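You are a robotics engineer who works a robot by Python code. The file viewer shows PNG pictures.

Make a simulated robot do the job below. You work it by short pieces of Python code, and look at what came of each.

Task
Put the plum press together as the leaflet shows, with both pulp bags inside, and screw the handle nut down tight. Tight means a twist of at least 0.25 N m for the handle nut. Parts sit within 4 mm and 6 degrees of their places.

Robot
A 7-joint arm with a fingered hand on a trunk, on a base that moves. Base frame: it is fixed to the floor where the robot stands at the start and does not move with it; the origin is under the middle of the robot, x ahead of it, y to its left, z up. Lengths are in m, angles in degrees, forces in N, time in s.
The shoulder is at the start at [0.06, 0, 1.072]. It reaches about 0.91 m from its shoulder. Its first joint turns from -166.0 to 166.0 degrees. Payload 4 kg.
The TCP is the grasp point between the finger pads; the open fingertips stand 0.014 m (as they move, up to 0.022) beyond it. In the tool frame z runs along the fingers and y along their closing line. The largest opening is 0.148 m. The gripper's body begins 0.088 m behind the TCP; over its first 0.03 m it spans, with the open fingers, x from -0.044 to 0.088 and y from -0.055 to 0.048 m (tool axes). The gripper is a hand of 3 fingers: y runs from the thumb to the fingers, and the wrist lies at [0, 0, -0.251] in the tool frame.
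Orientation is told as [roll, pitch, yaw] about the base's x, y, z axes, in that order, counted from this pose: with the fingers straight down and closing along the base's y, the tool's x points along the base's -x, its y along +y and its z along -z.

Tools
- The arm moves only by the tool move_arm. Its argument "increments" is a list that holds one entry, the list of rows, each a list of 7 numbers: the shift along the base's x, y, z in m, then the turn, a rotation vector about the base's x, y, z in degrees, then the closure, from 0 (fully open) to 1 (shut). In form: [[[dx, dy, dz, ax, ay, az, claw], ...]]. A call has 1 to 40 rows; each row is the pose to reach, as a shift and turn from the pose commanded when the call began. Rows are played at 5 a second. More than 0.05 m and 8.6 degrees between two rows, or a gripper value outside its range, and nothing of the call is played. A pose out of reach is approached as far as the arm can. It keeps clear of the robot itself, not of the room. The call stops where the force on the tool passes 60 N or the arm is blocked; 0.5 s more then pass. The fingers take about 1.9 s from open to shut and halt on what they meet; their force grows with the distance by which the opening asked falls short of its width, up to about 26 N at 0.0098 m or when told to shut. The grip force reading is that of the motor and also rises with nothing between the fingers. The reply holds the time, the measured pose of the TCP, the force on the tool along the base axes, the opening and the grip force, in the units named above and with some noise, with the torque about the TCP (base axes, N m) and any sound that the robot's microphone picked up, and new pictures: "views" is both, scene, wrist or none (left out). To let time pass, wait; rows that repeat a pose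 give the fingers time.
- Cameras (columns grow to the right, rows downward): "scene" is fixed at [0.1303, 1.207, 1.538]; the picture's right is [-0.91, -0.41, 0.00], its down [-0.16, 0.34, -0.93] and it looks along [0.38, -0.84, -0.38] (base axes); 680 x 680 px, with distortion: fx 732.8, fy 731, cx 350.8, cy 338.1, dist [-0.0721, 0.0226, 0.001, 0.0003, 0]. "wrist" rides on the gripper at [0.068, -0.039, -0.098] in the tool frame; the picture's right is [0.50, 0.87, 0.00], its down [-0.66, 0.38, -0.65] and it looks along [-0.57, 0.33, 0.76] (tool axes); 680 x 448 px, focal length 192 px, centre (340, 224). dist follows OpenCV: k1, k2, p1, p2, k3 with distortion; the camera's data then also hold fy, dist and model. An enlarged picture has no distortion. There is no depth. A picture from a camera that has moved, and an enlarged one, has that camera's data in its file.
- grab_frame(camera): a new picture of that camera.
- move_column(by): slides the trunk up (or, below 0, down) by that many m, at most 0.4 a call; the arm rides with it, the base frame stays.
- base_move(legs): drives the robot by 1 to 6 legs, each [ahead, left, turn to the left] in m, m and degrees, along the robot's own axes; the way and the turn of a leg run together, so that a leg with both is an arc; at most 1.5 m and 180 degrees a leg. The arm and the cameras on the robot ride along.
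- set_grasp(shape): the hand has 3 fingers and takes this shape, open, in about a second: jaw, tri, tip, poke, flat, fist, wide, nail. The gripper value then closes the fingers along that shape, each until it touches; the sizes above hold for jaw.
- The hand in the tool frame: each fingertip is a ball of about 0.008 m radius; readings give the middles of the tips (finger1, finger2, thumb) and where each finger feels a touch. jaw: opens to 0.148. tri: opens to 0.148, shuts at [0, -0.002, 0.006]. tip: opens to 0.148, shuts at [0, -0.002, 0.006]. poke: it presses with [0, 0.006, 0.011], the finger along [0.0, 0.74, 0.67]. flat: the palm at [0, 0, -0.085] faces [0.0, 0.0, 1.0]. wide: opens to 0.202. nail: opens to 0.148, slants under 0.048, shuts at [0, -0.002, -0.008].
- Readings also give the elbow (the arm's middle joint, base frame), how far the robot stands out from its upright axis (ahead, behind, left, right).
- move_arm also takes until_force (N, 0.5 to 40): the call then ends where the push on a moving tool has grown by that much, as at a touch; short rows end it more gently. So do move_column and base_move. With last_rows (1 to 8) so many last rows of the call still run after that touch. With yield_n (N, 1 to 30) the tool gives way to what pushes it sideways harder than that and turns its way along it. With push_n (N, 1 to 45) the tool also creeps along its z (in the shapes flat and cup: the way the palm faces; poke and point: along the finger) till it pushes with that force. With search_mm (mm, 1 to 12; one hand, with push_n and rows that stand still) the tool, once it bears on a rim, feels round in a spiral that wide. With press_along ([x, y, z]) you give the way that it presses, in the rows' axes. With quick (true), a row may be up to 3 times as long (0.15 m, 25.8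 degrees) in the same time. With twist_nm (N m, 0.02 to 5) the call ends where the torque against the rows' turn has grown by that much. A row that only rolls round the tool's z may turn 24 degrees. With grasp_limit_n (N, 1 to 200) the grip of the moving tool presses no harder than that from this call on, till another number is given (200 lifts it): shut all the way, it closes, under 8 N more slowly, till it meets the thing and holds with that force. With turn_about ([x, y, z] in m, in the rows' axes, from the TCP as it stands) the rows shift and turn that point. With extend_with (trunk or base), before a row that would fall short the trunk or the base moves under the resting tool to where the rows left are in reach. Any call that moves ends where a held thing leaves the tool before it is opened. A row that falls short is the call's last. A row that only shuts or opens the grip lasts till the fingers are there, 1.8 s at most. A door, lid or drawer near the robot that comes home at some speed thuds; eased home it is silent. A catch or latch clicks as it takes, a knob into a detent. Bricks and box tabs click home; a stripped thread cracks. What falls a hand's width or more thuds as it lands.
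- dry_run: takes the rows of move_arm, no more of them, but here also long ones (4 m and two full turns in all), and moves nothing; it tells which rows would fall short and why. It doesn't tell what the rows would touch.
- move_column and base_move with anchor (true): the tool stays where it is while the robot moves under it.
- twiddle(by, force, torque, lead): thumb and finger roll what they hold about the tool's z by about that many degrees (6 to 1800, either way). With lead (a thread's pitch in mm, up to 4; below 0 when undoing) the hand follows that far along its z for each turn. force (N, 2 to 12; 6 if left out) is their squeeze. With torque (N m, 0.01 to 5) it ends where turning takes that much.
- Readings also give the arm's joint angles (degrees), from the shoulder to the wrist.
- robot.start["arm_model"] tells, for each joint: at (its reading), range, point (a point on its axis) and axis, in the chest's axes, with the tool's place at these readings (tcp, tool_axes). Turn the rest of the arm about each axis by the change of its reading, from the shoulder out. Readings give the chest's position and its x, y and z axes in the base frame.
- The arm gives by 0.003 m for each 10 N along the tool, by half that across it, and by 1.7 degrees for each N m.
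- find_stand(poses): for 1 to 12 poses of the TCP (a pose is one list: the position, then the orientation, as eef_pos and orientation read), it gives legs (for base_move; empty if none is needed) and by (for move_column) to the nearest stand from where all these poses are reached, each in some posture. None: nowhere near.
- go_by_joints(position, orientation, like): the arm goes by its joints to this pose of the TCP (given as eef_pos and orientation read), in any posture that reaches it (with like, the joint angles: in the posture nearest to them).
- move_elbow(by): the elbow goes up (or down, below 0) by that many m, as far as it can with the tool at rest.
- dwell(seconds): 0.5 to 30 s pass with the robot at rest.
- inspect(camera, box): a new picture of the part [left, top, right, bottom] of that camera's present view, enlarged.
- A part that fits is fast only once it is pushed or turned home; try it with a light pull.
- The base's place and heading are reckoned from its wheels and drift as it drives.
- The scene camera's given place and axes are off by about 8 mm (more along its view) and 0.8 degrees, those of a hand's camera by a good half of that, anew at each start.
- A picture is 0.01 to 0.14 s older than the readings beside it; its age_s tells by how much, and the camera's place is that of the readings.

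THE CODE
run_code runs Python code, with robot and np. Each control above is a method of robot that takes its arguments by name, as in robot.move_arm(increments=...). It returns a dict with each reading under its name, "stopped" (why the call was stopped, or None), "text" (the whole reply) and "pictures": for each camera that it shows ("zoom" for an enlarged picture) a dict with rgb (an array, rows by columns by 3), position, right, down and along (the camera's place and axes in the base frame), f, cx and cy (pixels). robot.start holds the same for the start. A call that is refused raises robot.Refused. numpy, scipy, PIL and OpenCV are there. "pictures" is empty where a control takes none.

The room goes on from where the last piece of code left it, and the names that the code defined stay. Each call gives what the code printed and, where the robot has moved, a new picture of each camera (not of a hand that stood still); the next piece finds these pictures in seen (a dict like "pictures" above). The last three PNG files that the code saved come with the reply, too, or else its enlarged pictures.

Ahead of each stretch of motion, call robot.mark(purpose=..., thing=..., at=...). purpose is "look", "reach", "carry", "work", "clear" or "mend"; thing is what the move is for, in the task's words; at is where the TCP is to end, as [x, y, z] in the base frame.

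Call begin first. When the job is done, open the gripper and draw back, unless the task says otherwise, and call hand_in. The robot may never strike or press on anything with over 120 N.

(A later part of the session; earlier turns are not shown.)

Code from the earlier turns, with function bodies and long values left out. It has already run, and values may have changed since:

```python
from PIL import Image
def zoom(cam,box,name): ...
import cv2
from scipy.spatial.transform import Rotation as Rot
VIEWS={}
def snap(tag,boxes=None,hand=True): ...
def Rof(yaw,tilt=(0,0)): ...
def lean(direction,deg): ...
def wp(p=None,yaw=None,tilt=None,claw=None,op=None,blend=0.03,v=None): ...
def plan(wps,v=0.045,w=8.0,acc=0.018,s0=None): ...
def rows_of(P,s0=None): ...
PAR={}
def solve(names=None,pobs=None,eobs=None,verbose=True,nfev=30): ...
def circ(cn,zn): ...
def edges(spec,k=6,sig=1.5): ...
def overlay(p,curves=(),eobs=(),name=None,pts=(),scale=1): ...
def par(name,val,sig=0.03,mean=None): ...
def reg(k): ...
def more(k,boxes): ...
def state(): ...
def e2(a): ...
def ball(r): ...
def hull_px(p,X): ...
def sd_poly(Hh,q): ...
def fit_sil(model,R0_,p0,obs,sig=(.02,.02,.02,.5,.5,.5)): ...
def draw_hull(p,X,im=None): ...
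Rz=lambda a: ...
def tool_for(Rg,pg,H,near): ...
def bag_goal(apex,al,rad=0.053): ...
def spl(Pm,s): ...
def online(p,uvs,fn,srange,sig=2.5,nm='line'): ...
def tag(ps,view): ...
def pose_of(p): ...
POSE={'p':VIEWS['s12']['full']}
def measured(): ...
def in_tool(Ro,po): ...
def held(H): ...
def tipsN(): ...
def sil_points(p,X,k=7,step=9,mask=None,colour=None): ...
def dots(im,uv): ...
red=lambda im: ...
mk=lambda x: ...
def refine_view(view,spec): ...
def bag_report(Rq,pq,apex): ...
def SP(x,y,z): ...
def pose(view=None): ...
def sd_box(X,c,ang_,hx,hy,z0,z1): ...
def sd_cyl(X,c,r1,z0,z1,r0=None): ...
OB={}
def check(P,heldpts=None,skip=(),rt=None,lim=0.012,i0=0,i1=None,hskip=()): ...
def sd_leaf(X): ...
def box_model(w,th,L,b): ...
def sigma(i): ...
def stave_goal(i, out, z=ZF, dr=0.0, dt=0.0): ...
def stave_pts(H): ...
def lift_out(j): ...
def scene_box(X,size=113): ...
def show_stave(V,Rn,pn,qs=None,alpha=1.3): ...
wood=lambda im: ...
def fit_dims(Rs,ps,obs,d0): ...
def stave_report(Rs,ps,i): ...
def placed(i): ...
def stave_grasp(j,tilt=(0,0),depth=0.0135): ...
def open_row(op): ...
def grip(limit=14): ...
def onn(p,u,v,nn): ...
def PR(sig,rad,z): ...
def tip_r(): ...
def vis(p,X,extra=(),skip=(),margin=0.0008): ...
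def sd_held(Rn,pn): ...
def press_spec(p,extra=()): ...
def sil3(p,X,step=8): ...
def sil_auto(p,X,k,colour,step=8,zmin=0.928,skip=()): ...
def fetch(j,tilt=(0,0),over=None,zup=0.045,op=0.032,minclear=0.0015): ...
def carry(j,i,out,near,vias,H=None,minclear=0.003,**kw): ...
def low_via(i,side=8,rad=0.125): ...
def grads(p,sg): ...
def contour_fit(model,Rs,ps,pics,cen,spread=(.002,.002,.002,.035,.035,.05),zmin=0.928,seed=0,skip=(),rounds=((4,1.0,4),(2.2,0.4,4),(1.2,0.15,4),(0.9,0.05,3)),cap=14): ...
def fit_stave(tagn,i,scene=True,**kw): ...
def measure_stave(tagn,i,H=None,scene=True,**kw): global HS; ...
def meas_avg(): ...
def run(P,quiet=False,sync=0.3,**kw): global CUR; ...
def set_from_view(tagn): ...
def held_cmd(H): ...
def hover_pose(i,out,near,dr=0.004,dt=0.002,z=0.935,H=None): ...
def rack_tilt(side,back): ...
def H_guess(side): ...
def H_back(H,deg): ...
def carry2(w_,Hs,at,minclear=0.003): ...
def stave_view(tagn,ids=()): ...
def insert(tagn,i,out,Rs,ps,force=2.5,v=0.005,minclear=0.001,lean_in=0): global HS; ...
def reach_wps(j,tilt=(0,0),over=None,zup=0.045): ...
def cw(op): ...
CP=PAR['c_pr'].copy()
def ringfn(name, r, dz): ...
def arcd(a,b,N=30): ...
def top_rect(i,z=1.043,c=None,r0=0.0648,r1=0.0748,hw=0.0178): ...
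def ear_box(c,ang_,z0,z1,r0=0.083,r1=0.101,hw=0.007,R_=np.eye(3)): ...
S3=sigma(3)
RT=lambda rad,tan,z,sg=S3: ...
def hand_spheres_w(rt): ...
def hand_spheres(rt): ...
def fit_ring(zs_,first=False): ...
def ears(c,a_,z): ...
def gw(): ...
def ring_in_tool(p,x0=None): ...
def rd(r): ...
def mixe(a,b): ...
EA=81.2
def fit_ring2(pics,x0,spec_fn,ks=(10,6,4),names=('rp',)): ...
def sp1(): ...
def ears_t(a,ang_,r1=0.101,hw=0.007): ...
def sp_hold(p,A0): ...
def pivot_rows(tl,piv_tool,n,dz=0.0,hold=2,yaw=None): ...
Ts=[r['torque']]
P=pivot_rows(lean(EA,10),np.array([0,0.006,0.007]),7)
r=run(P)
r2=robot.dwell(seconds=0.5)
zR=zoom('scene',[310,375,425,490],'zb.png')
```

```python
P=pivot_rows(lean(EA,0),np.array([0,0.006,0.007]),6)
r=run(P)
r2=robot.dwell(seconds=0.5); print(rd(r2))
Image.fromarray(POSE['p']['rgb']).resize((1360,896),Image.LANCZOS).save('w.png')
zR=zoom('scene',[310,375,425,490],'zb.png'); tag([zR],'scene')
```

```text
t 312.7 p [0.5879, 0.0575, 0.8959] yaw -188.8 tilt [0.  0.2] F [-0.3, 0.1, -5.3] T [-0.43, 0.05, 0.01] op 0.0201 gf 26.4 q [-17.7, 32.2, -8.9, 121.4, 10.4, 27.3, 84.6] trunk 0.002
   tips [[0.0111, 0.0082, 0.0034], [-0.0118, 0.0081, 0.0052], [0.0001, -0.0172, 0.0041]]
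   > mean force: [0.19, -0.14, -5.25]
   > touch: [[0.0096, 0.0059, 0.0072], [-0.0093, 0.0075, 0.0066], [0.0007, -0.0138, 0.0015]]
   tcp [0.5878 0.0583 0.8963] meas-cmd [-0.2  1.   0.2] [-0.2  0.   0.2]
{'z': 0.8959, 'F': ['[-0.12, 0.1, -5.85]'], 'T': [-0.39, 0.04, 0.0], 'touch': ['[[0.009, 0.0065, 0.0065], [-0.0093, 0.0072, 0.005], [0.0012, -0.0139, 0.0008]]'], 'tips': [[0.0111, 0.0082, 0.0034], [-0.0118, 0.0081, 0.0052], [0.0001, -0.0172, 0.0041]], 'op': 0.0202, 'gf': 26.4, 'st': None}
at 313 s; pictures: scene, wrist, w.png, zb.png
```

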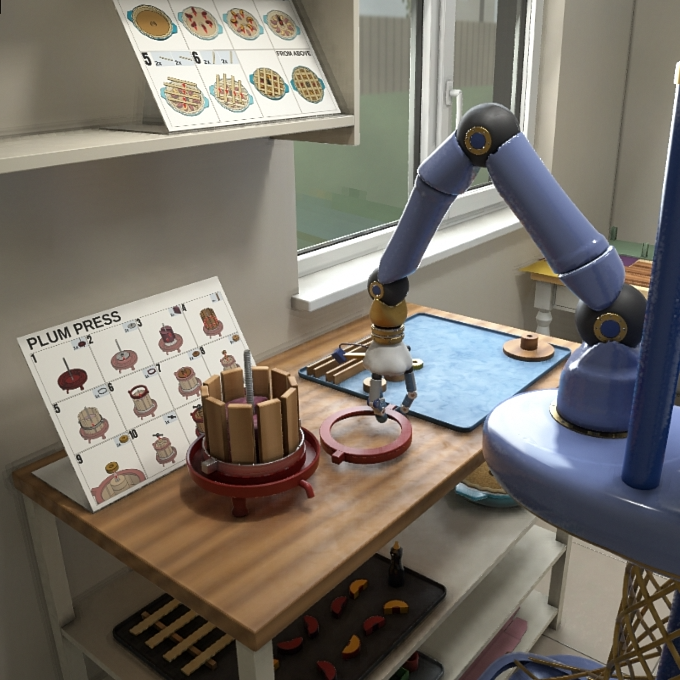

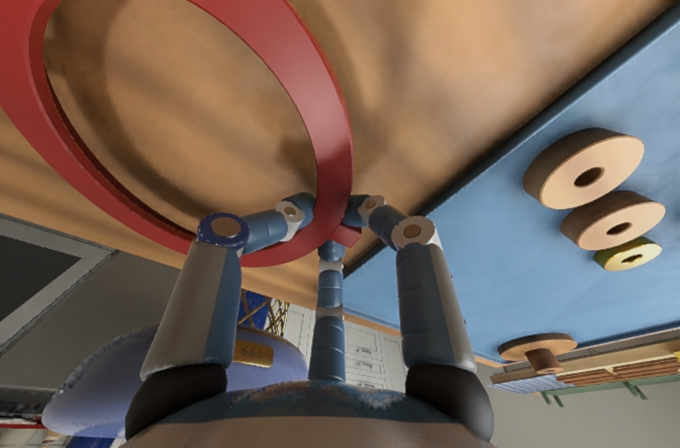

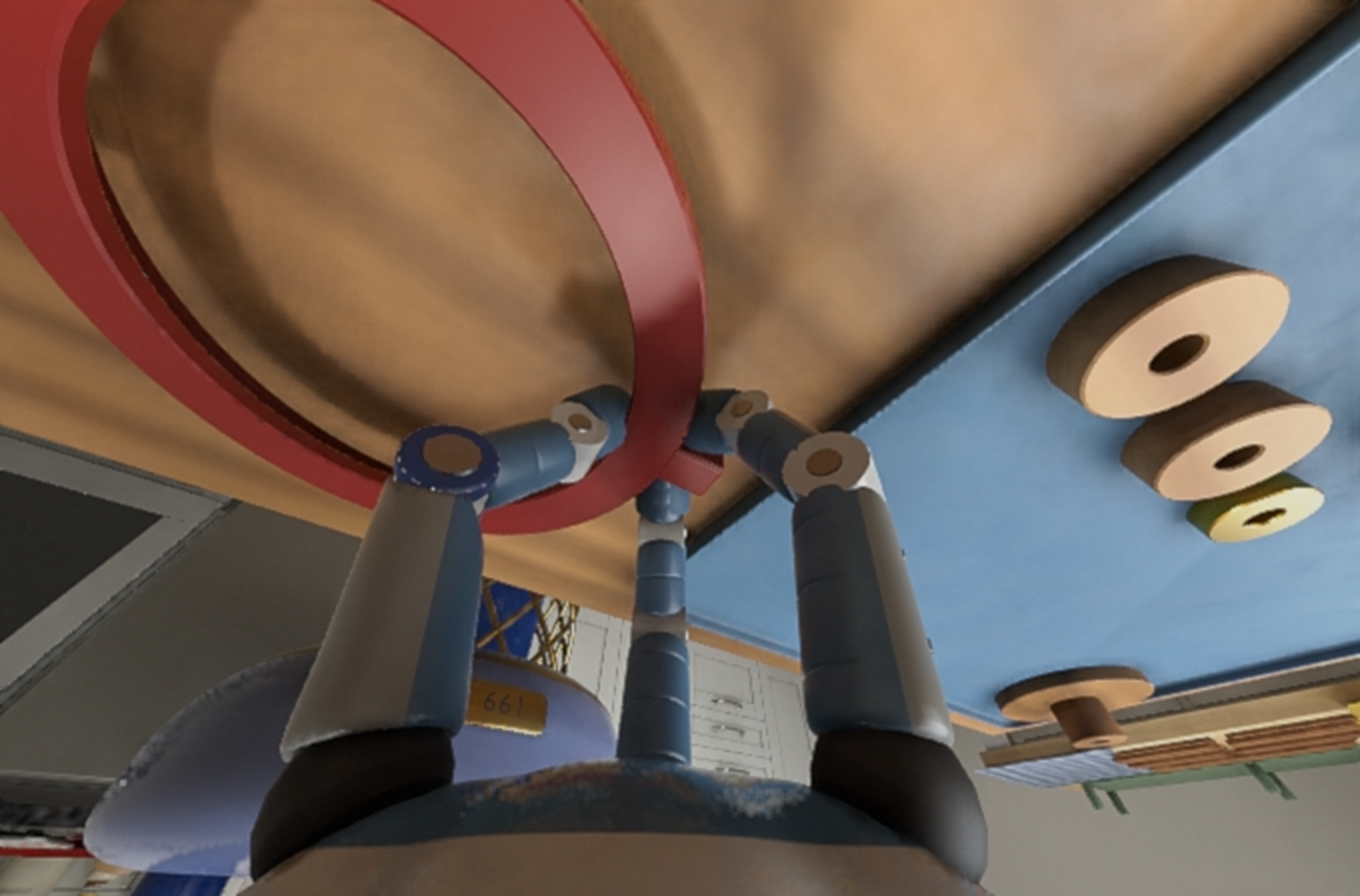

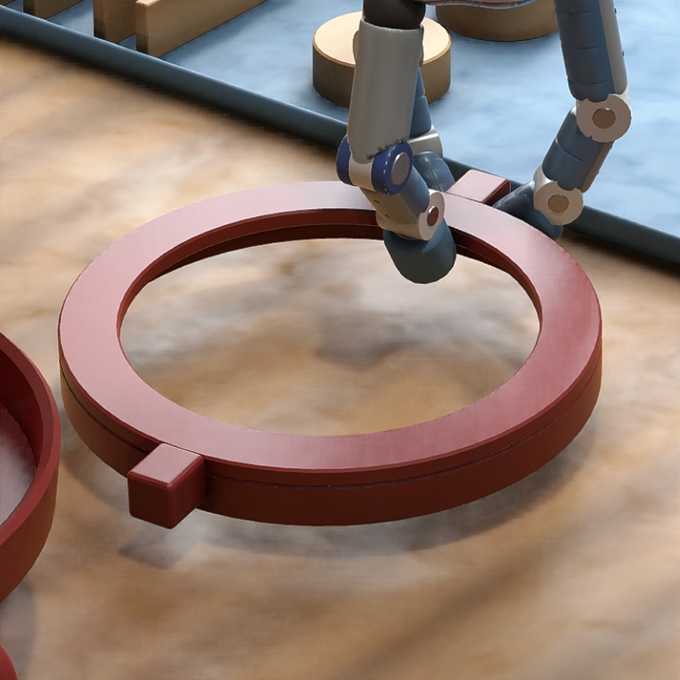

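```python
V=snap('n3',[[0,0,380,270],[290,190,380,250]]); zs_=reg('n3'); par('v_n3',np.zeros(6),1e-5)
Rt,Pt=pose(); A0=EA+180
def fit_hold(p,x0,A0,scene=None,ks=(16,9,5)):
    par('rp',x0,0.1); PAR['rpd']=np.array([0.0650,0.0830])
    for k in ks:
        sp=sp_hold(p,A0)+([(scene,ringfn('rp',('rpd',1),0),np.r_[arcd(A0+35,A0+120,20),arcd(A0-100,A0-35,15)],'so'),(scene,ringfn('rp',('rpd',0),0),arcd(70,190,25),'si')] if scene is not None else [])
        eo=edges(sp,k); solve(['rp'],[],eo,verbose=(k==ks[-1]))
    return eo
b=np.radians(3.2); x0=np.r_[Pt[:2]+e2(EA)*0.0795,Pt[2]+0.004-0.0795*b,-b*np.sin(np.radians(EA)),b*np.cos(np.radians(EA))]
eo=fit_hold(zs_[0],x0,A0); a=PAR['rp'].copy()
print('tilt about x,y',np.degrees(a[3:]),'droop',np.degrees(a[3:])@np.array([-np.sin(np.radians(EA)),np.cos(np.radians(EA))]),'roll',np.degrees(a[3:])@e2(EA))
cur=[ringfn('rp',('rpd',0),0),ringfn('rp',('rpd',1),0)]+ears_t(a,EA+1)
im=np.zeros((896,1360,3),np.uint8); im[:448,:680]=overlay(zs_[0],cur,eo); im[448:,:680]=overlay(zs_[1],cur); im[:680,680:]=overlay(zR,cur)
Image.fromarray(im).save('a.png'); print(Rt.T@(a[:3]-Pt))
```

```text
cost 69.9 n 129
  rp [ 0.5989  0.1375  0.8961 -0.0526  0.0054] +- [0.0002 0.0001 0.0002 0.0037 0.0028]
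tilt about x,y [-3.0162  0.3102] droop 3.028186983768188 roll -0.15484947778011995
[-0.0011 -0.0792  0.0006]
at 313 s; pictures: a.png
```

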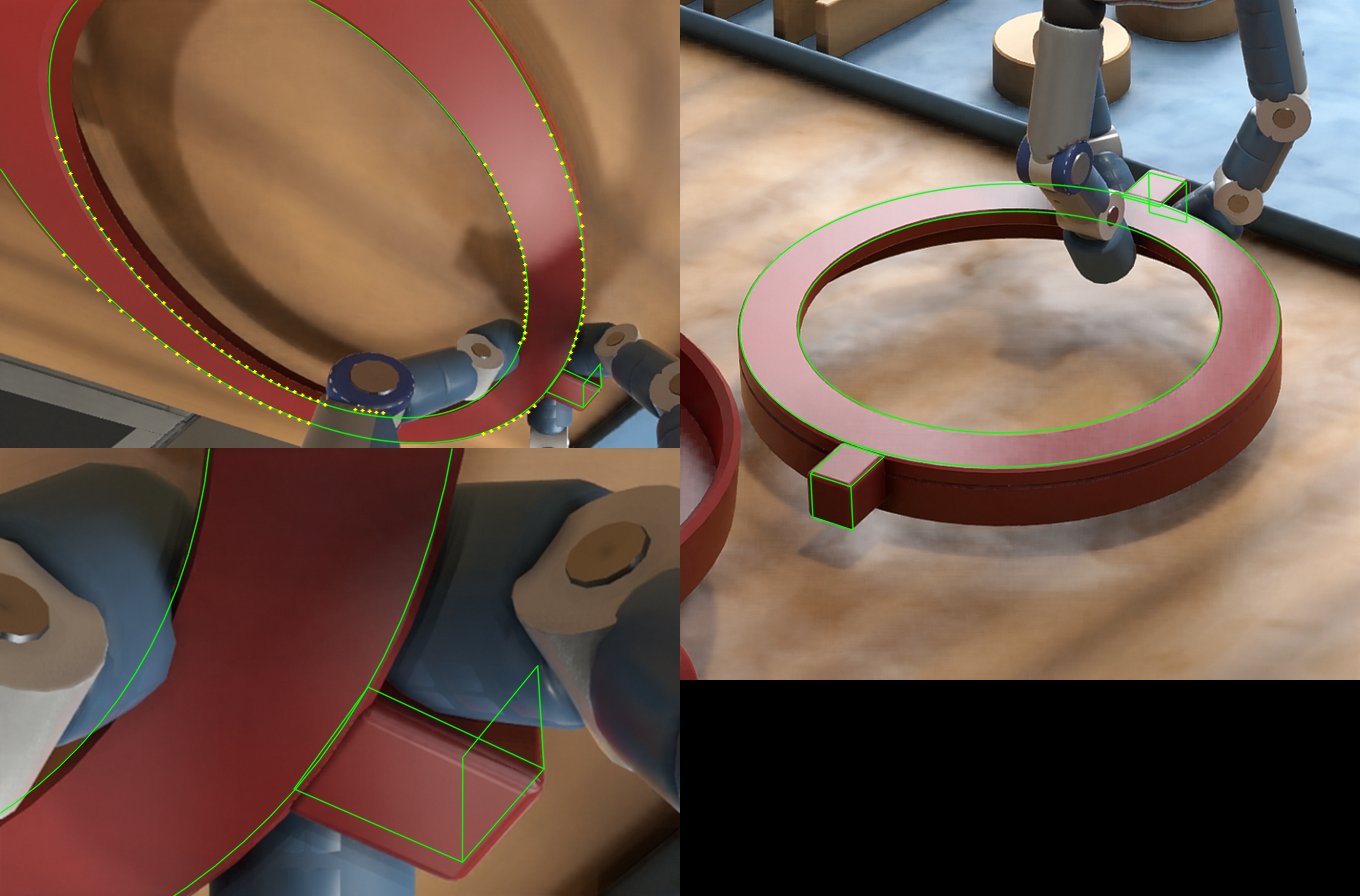

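```python
Rr=Rot.from_rotvec([a[3],a[4],0]).as_matrix()@Rz(82.0); HR=(Rt.T@Rr,Rt.T@(a[:3]-Pt))
a2_=np.radians(np.arange(0,360,6.))
RING=np.vstack([np.stack([r_*np.cos(a2_),r_*np.sin(a2_),np.full_like(a2_,z_)],1) for r_,z_ in ((0.083,0),(0.083,-0.0195),(0.064,0),(0.064,-0.005))]+[np.array([(sx*0.101,sy*0.0075,z_) for sx in(-1,1) for sy in(-1,1) for z_ in(0,-0.016)])])
ring_t=RING@HR[0].T+HR[1]
del OB['ring']
YP_=74.2-270.8
robot.mark(purpose='carry',thing='top ring',at=[float(x) for x in RT(0.0795,0,1.047)])
s=state()
P1=plan([wp([s[0]+0.002,s[1]+0.002,0.915],tilt=lean(260,20),yaw=-191,v=0.009,blend=0.01),wp([s[0]+0.012,s[1]+0.012,0.96],tilt=lean(257,45),yaw=-194,v=0.02)],v=0.024,w=4.8,acc=0.003)
check(P1,ring_t,rt=0.016,lim=0.03)
print(robot.dry_run(increments=[rows_of(P1)])['text'][:80])
P2=plan([wp(RT(0.165,0,1.07),tilt=lean(S3,45),yaw=YP_,blend=0.05),wp(RT(0.082,0,1.08),blend=0.012),wp(RT(0.0795,0,1.074),tilt=lean(S3,22),v=0.018,blend=0.003),wp(RT(0.0795,0,1.069),tilt=lean(S3,3),v=0.009)],v=0.024,w=4.8,acc=0.003,s0=P1[-1])
check(np.vstack([P1,P2]),ring_t,rt=0.016,lim=0.03)
print(np.round(P1[:,[2,4,5]],3).T)
```

```text
20 rows; reach 0.4079 at 20.0; near: {'base': (np.float64(19.9), 8.25, 'held'), 'tray': (np.float64(5.6), 0.0, 'held')}
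every row is in reach
fingertips at the last pose, as now bent (base frame): [[0
49 rows; reach 0.5390 at 49.0; near: {'spindle': (np.float64(15.3), 49.0, 'h20'), 'base': (np.float64(19.9), 8.25, 'held'), 'tray': (np.float64(5.6), 0.0, 'held'), 'pl1': (np.float64(10.7), 49.0, 'held'), 'pl2': (np.float64(10.9), 49.0, 'held'), 'pl3': (np.float64(11.2), 49.0, 'held'), 'pl4': (np.float64(11.5), 49.0, 'held'), 'pl5': (np.float64(11.5), 49.0, 'held'), 'pl6': (np.float64(11.4), 49.0, 'held'), 'pl7': (np.float64(11.1), 49.0, 'held'), 'pl8': (np.float64(10.8), 49.0, 'held'), 'pl9': (np.float64(10.6), 49.0, 'held'), 'pl0': (np.float64(10.6), 49.0, 'held')}
[[  0.897   0.898   0.899   0.901   0.902   0.904   0.906   0.908   0.911   0.915   0.92    0.926   0.933   0.94    0.946   0.951   0.955   0.957
    0.959   0.96 ]
 [  0.508   1.567   3.152   4.865   6.577   8.29   10.039  12.226  14.961  18.243  21.965  25.704  29.427  33.068  36.222  38.832  40.899  42.421
   43.395  43.847]
 [ -0.09   -0.276  -0.556  -0.858  -1.16   -1.462  -1.771  -2.166  -2.681  -3.338  -4.16   -5.127  -6.152  -7.155  -8.023  -8.742  -9.311  -9.73
   -9.998 -10.123]]
at 313 s; pictures: scene, wrist
```

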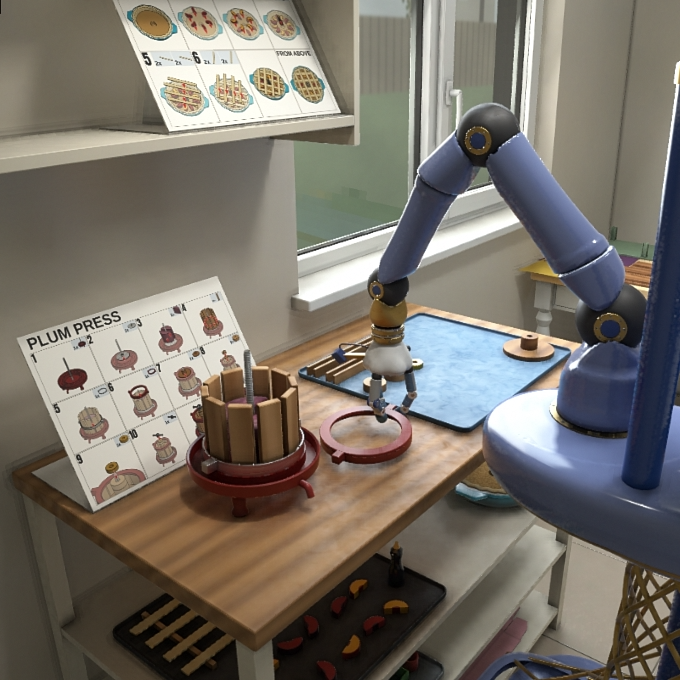

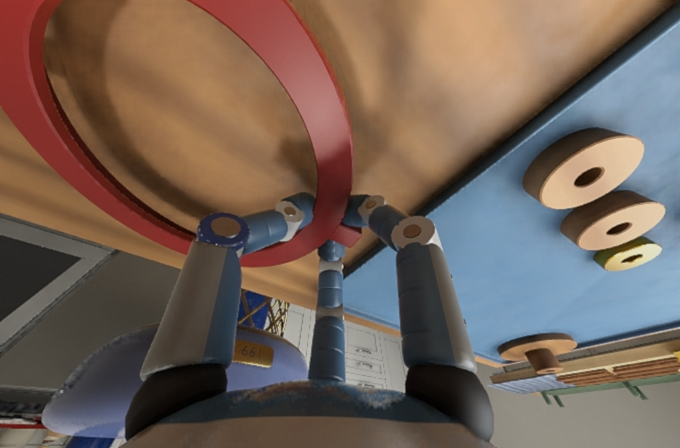

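```python
ref=VIEWS['n3']['full']['rgb']
r=run(P1,sync=0.0)
Image.fromarray(mixe(cv2.resize(ref,None,fx=2,fy=2,interpolation=cv2.INTER_CUBIC),cv2.resize(POSE['p']['rgb'],None,fx=2,fy=2,interpolation=cv2.INTER_CUBIC))).save('w.png')
zR=zoom('scene',[300,300,450,450],'zb.png'); tag([zR],'scene')
```

```text
t 317.7 p [0.6012, 0.0697, 0.9596] yaw -194.0 tilt [44.  -9.9] F [0.6, 0.5, -6.0] T [-0.33, 0.06, -0.01] op 0.0194 gf 25.6 q [30.5, 37.2, 20.5, 116.9, 42.3, 50.0, 42.2] trunk 0.002
   tips [[0.0113, 0.011, 0.0057], [-0.0142, 0.012, 0.0056], [0.0003, -0.0143, 0.0044]]
   > touch: [[0.0091, 0.0107, 0.0076], [-0.0101, 0.0112, 0.0082], [0.0006, -0.0105, 0.0038]]
   tcp [0.6007 0.0699 0.9605] meas-cmd [0.7 0.7 0.5] [0.  0.2 0.4]
at 318 s; pictures: scene, wrist, w.png, zb.png
```

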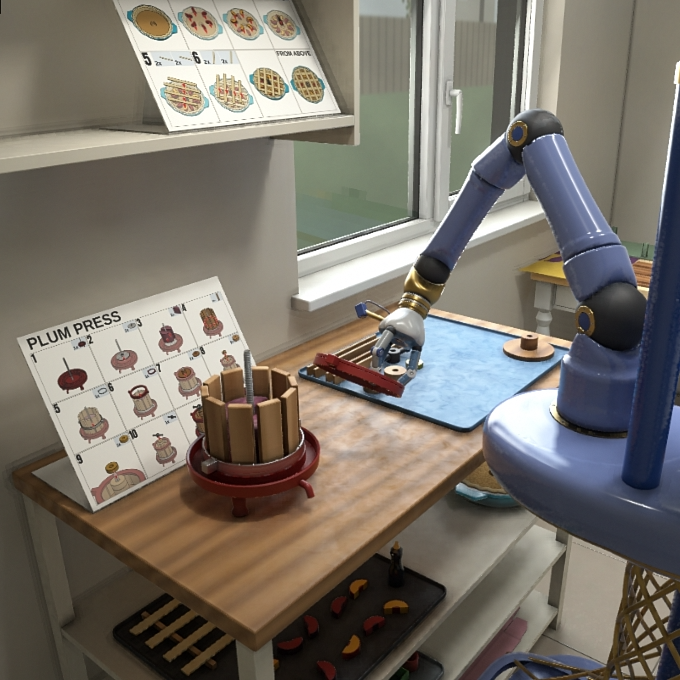

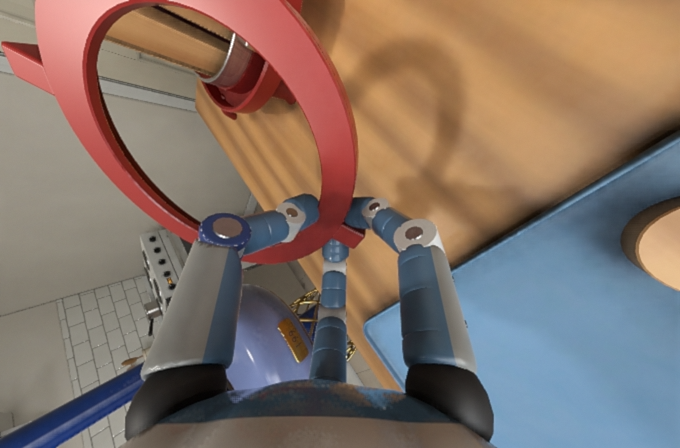

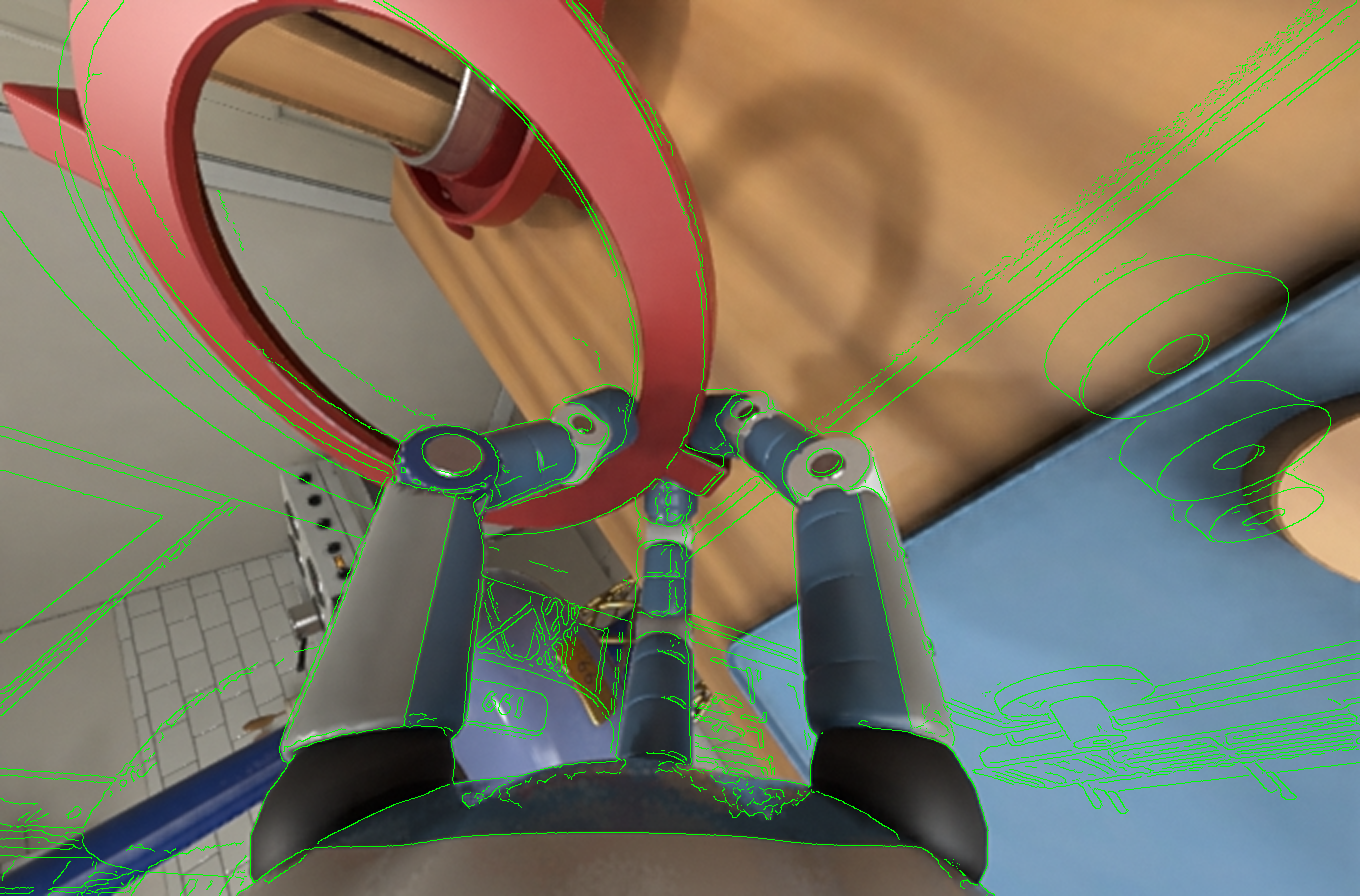

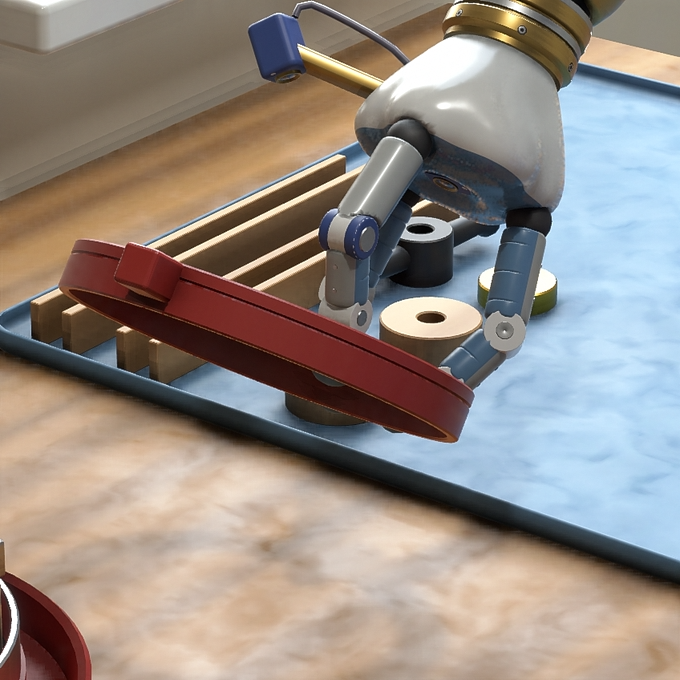

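```python
def ringfnT(name,r,dz):
    # PAR[name]=(x,y,z in the tool frame, droop, roll); TOOLP holds the tool pose
    def fn(Pm,s):
        a=Pm[name]; R_=Rot.from_rotvec([a[3],a[4],0]).as_matrix()
        X=a[:3]+np.stack([r*np.cos(s),r*np.sin(s),np.full_like(s,dz)],1)@R_.T
        return X@TOOLP[0].T+TOOLP[1]
    return fn
def fit_T(pics,x0,ks=(16,9,5),rng=None):
    global TOOLP
    TOOLP=pose_of(POSE['p']); par('rt',np.array(x0,float),0.1)
    for k in ks:
        sp=[]
        for p in pics: sp+=[(p,ringfnT('rt',0.0650,0),np.r_[arcd(20,80,25),arcd(150,285,50)],'i'),(p,ringfnT('rt',0.0830,0),np.r_[arcd(102,120,6),arcd(15,78,25),arcd(165,250,35)],'o')]
        eo=edges(sp,k); solve(['rt'],[],eo,verbose=(k==ks[-1]))
    a=PAR['rt']; print('ring in tool',np.round(a[:3]*1000,1),'droop %.1f roll %.1f'%(-np.degrees(a[3]),np.degrees(a[4])))
    return eo
def seed_T(dr,y=0.0): 
    b=np.radians(dr); return [-0.001,y+0.003-0.0825*np.cos(b),-0.0038+0.0825*np.sin(b),-b,0]
V=snap('n4',[[0,0,380,270],[290,190,380,250]]); zs_=reg('n4'); par('v_n4',np.zeros(6),1e-5)
eo=fit_T(zs_[:1],seed_T(10,0.003))
def earsT(ang_=269.2):
    a=PAR['rt']; R_=Rot.from_rotvec([a[3],a[4],0]).as_matrix(); out=[]
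    for d_ in (0,180):
        for c in ear_box(a[:3],ang_+d_,0.016,0.001,r1=0.101,R_=R_): out.append(c@TOOLP[0].T+TOOLP[1])
    return out
cur=[ringfnT('rt',0.065,0),ringfnT('rt',0.083,0)]+earsT()
im=np.zeros((896,1360,3),np.uint8); im[:448,:680]=overlay(zs_[0],cur,eo); im[448:,:680]=overlay(zs_[1],cur); im[:680,680:]=overlay(zR,cur)
Image.fromarray(im).save('a.png')
```

```text
cost 99.6 n 140
  rt [-0.003  -0.0756  0.0104 -0.1579  0.0199] +- [0.0002 0.0001 0.0002 0.0032 0.0026]
ring in tool [ -3.  -75.6  10.4] droop 9.0 roll 1.1
at 318 s; pictures: a.png
```

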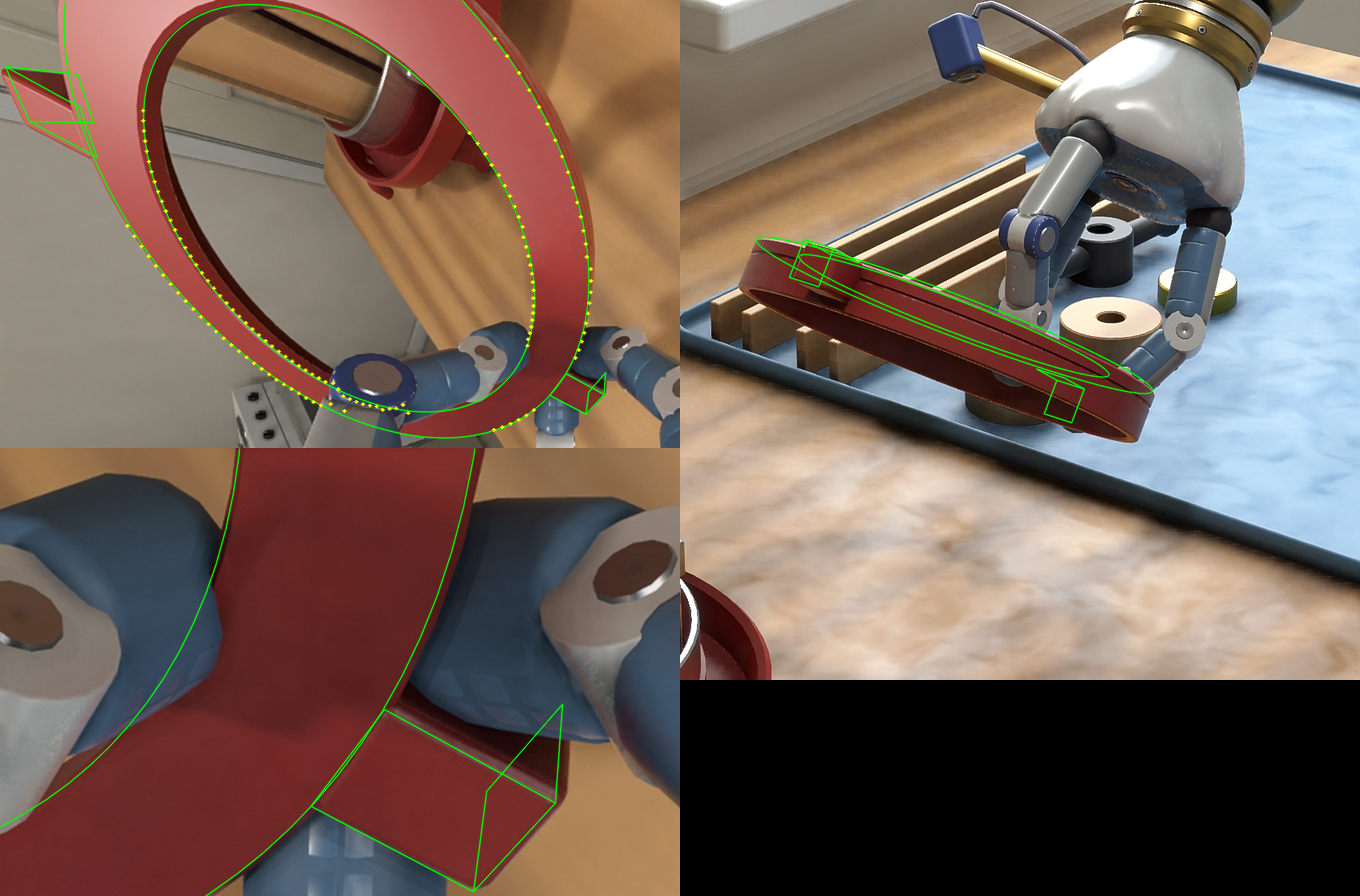

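```python
def ring_pts():
    a=PAR['rt']; R_=Rot.from_rotvec([a[3],a[4],0]).as_matrix()@Rz(269.2)@np.diag([1,-1,-1]); return RING@R_.T+a[:3]
ring_t=ring_pts(); s=state()
P=plan([wp([s[0]+0.006,s[1]+0.008,0.972],tilt=lean(255.5,57),yaw=-195.5,v=0.012,blend=0.008),wp([0.635,0.115,1.03],tilt=lean(S3,58),yaw=-196,v=0.010)],v=0.024,w=4.8,acc=0.003)
check(P,ring_t,rt=0.016,lim=0.04); print(robot.dry_run(increments=[rows_of(P)])['text'][:30])
ref=V['full']['rgb']
r=run(P,sync=0.0)
Image.fromarray(mixe(cv2.resize(ref,None,fx=2,fy=2,interpolation=cv2.INTER_CUBIC),cv2.resize(POSE['p']['rgb'],None,fx=2,fy=2,interpolation=cv2.INTER_CUBIC))).save('w.png')
V=snap('n5',[[0,0,380,270]]); zs_=reg('n5'); par('v_n5',np.zeros(6),1e-5); eo=fit_T(zs_[:1],PAR['rt'])
```

```text
16 rows; reach 0.4166 at 16.0; near: {}
every row is in reach
fingerti
t 321.4 p [0.6354, 0.1156, 1.0314] yaw -196.1 tilt [ 55.7 -15.6] F [-0.8, 0.5, -5.3] T [-0.29, 0.07, 0.01] op 0.0201 gf 25.6 q [33.0, 35.5, 27.3, 115.1, 52.1, 57.0, 42.9] trunk 0.002
   tips [[0.0113, 0.011, 0.0057], [-0.0142, 0.012, 0.0056], [0.0003, -0.0143, 0.0044]]
   > touch: [[0.0092, 0.0096, 0.0087], [-0.0102, 0.0113, 0.0072], [0.0011, -0.0107, 0.0034]]
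   tcp [0.6353 0.1161 1.031 ] meas-cmd [0.3 1.1 1. ] [-0.2 -0.2  0.2]
cost 146.8 n 125
  rt [-0.004  -0.0754  0.0119 -0.1619 -0.0231] +- [0.0002 0.0002 0.0002 0.0041 0.0031]
ring in tool [ -4.  -75.4  11.9] droop 9.3 roll -1.3
at 321 s; pictures: scene, wrist, w.png
```

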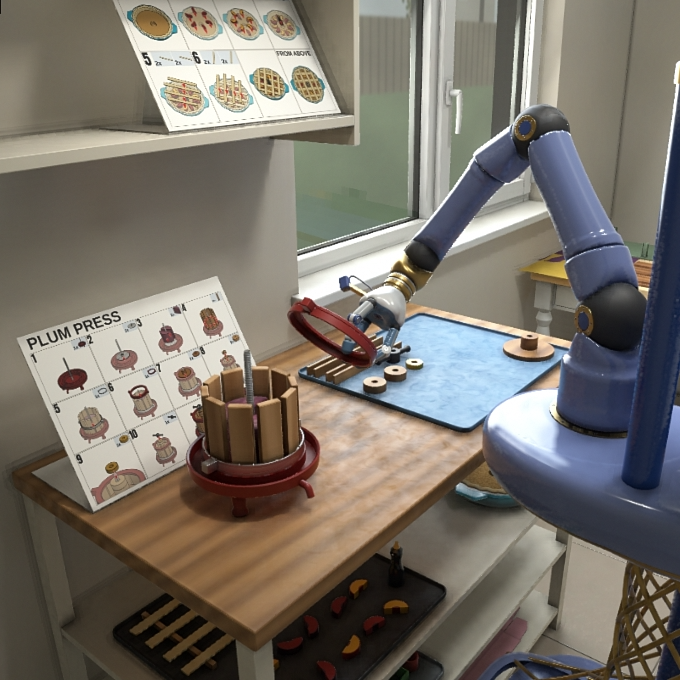

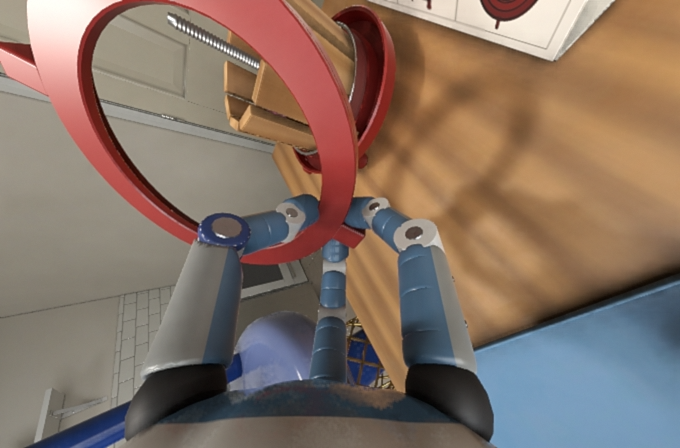

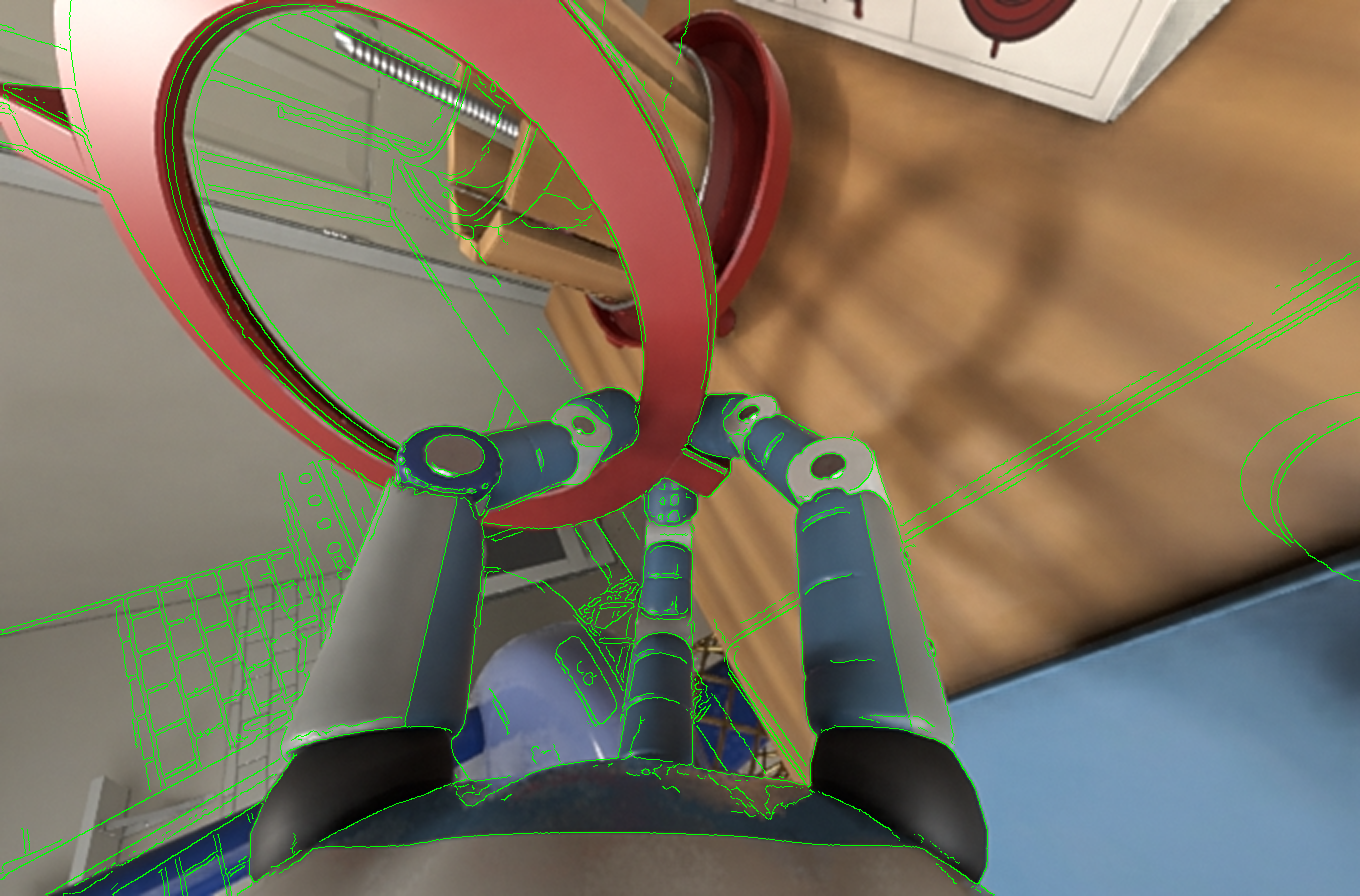

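```python
PAR['rt']=np.array([-0.003,-0.0757,0.0096,-0.148,0.01]); ring_t=ring_pts()
PV=np.array([-0.0007,0.009,0.007]); YP_=-197.2
def by_pivot(x,z,ln,tan=0.0,yaw=None):
    yaw=YP_ if yaw is None else yaw; tl=lean(S3,ln); return wp(RT(x,tan,z)-Rof(yaw,tl)@PV,yaw=yaw,tilt=tl)
def W_(w,**k): w=dict(w); w.update(k); return w
P=plan([W_(by_pivot(0.15,1.07,58),blend=0.04,v=0.012),W_(by_pivot(0.088,1.068,55),blend=0.008,v=0.012),W_(by_pivot(0.0842,1.058,42),v=0.012)],v=0.024,w=4.8,acc=0.003)
check(P,ring_t,rt=0.016,lim=0.03); print(robot.dry_run(increments=[rows_of(P)])['text'][:30])
ref=V['full']['rgb']
r=run(P,sync=0.0)
Image.fromarray(mixe(cv2.resize(ref,None,fx=2,fy=2,interpolation=cv2.INTER_CUBIC),cv2.resize(POSE['p']['rgb'],None,fx=2,fy=2,interpolation=cv2.INTER_CUBIC))).save('w.png')
V=snap('n6',[[0,0,380,270],[130,80,380,270]]); zs_=reg('n6'); par('v_n6',np.zeros(6),1e-5)
zR=zoom('scene',[190,290,340,440],'zb.png'); tag([zR],'scene')
```

```text
22 rows; reach 0.4608 at 22.0; near: {'pl1': (np.float64(26.4), 22.0, 'held'), 'pl2': (np.float64(10.2), 22.0, 'held'), 'pl3': (np.float64(7.5), 22.0, 'held'), 'pl4': (np.float64(11.0), 22.0, 'held'), 'pl5': (np.float64(27.4), 22.0, 'held')}
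every row is in reach
fingerti
t 326.3 p [0.6987, 0.2473, 1.0698] yaw -197.6 tilt [ 40.2 -11.2] F [0.4, -0.2, -5.6] T [-0.39, 0.1, 0.0] op 0.0194 gf 25.8 q [5.7, 28.1, 25.7, 104.8, 42.1, 44.4, 78.9] trunk 0.002
   tips [[0.0113, 0.011, 0.0057], [-0.0136, 0.0109, 0.0058], [0.0001, -0.0154, 0.0057]]
   > touch: [[0.0084, 0.0094, 0.0093], [-0.0106, 0.0089, 0.0088], [0.0011, -0.0121, 0.0036]]
   tcp [0.6987 0.248  1.07  ] meas-cmd [1.6 0.2 0.7] [-0.5 -0.1 -0. ]
at 326 s; pictures: scene, wrist, w.png, zb.png
```

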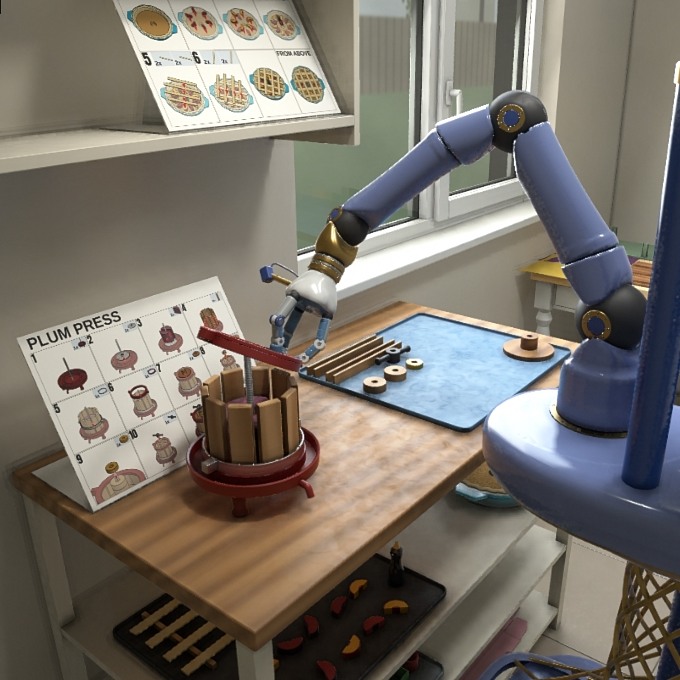

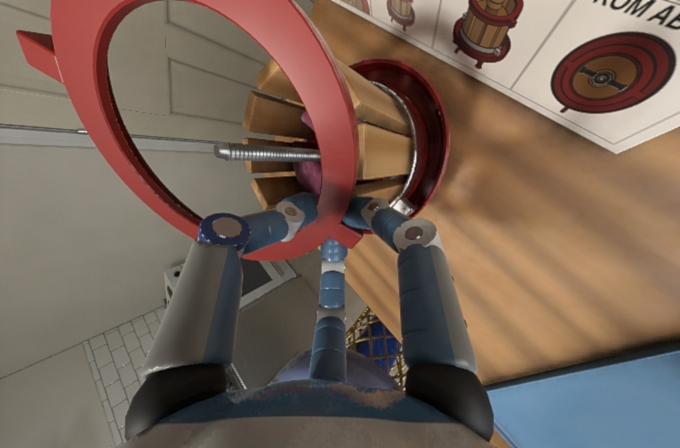

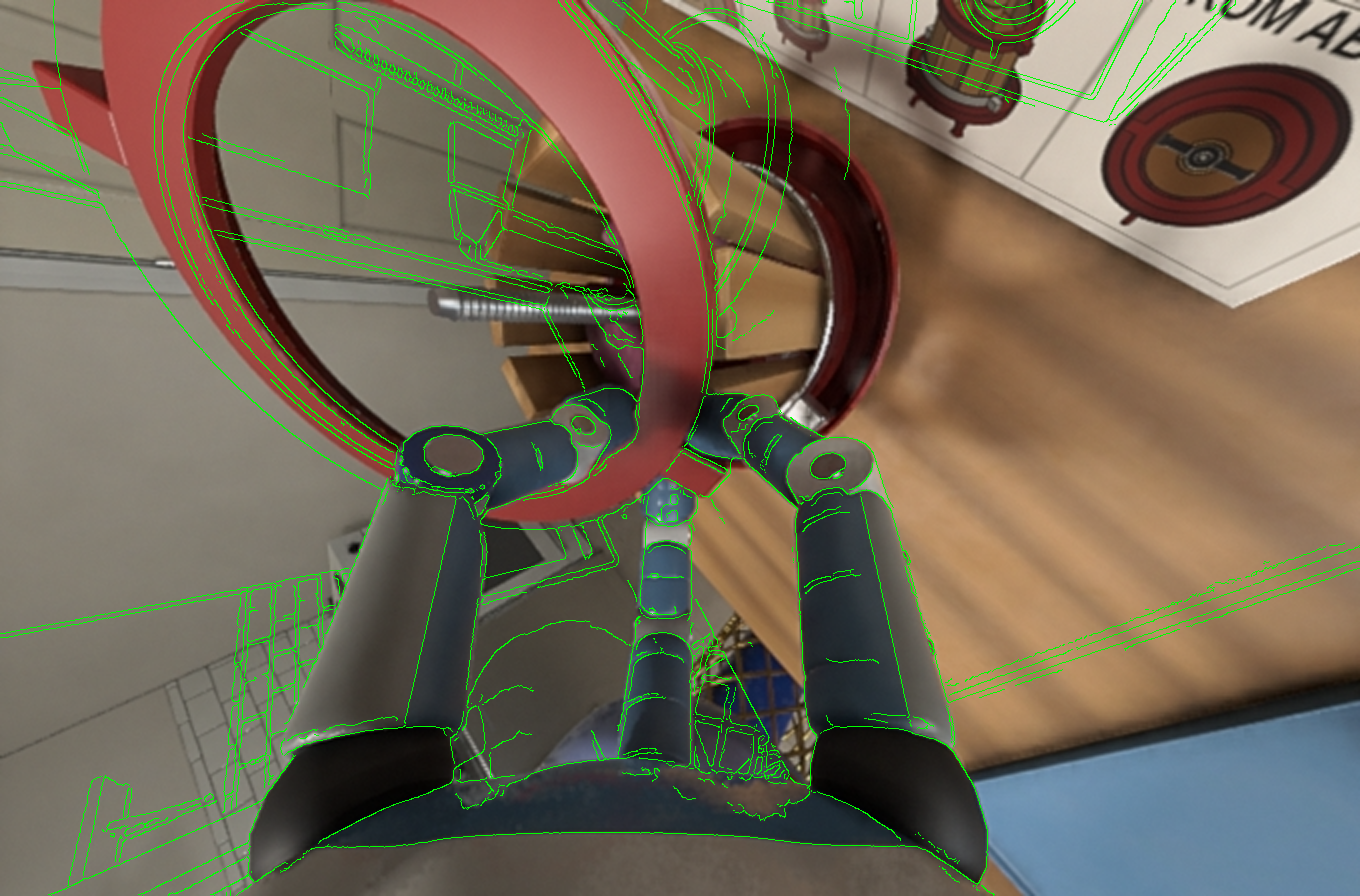

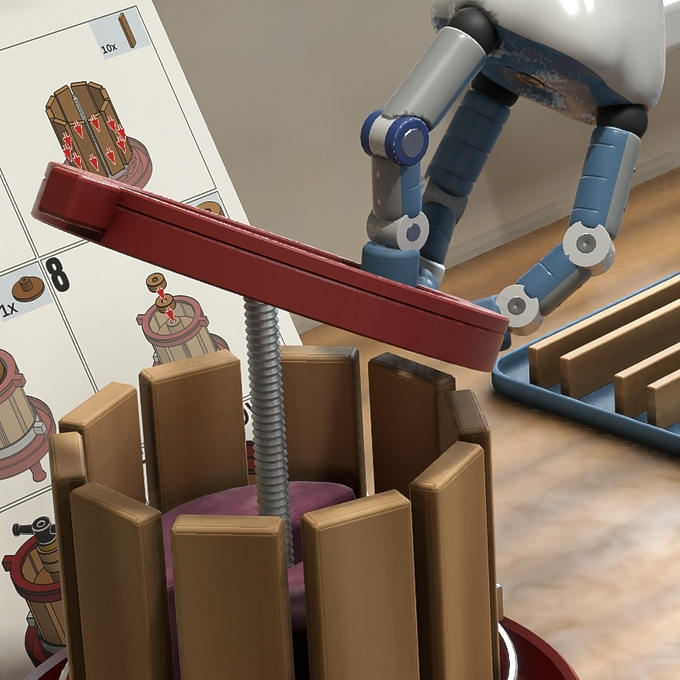

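```python
def fit_T(pics,x0,ks=(14,8,5,4),scene=None,view=None):
    global TOOLP
    TOOLP=pose(view); par('rt',np.array(x0,float),0.1)
    for k in ks:
        sp=[]
        for p in pics: sp+=[(p,ringfnT('rt',0.0650,0),np.r_[arcd(20,60,15),arcd(185,330,60)],'i'),(p,ringfnT('rt',0.0828,0),np.r_[arcd(102,120,6),arcd(-20,70,30),arcd(185,258,30),arcd(282,300,6)],'o')]
        eo=edges(sp,k); solve(['rt'],[],eo,verbose=(k==ks[-1]))
    a=PAR['rt']; print('ring in tool',np.round(a[:3]*1000,1),'droop %.1f roll %.1f'%(-np.degrees(a[3]),np.degrees(a[4])))
    return eo
eo=fit_T(zs_[:1],seed_T(12,0.002))
cur=[ringfnT('rt',0.065,0),ringfnT('rt',0.083,0),ringfnT('rt',0.083,0.0192)]+earsT(268.5)
ex=[top_rect(i) for i in range(10)]+[np.array([[CP[0],CP[1],1.0],[CP[0],CP[1],1.103]]),circ('c_pr','pr_rim')]
zE=more('n6',[[0,10,120,100]])[0]
im=np.zeros((1128,1360,3),np.uint8); im[:448,:680]=overlay(zs_[0],cur[:2]+cur[3:],eo); im[448:896,:680]=overlay(zs_[1],ex); im[:680,680:]=overlay(zR,cur+ex[:10]); im[680:,680:]=overlay(zE,cur)
Image.fromarray(im).save('a.png'); print(TOOLP[1],state())
```

```text
cost 72.8 n 121
  rt [-0.0011 -0.076   0.0138 -0.1896  0.0144] +- [0.0002 0.0002 0.0002 0.0037 0.0029]
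ring in tool [ -1.1 -76.   13.8] droop 10.9 roll 0.8
[0.6987 0.2487 1.0701] [   0.6971    0.2478    1.0692 -197.2      40.4174  -11.4207    1.    ]
at 326 s; pictures: a.png
```

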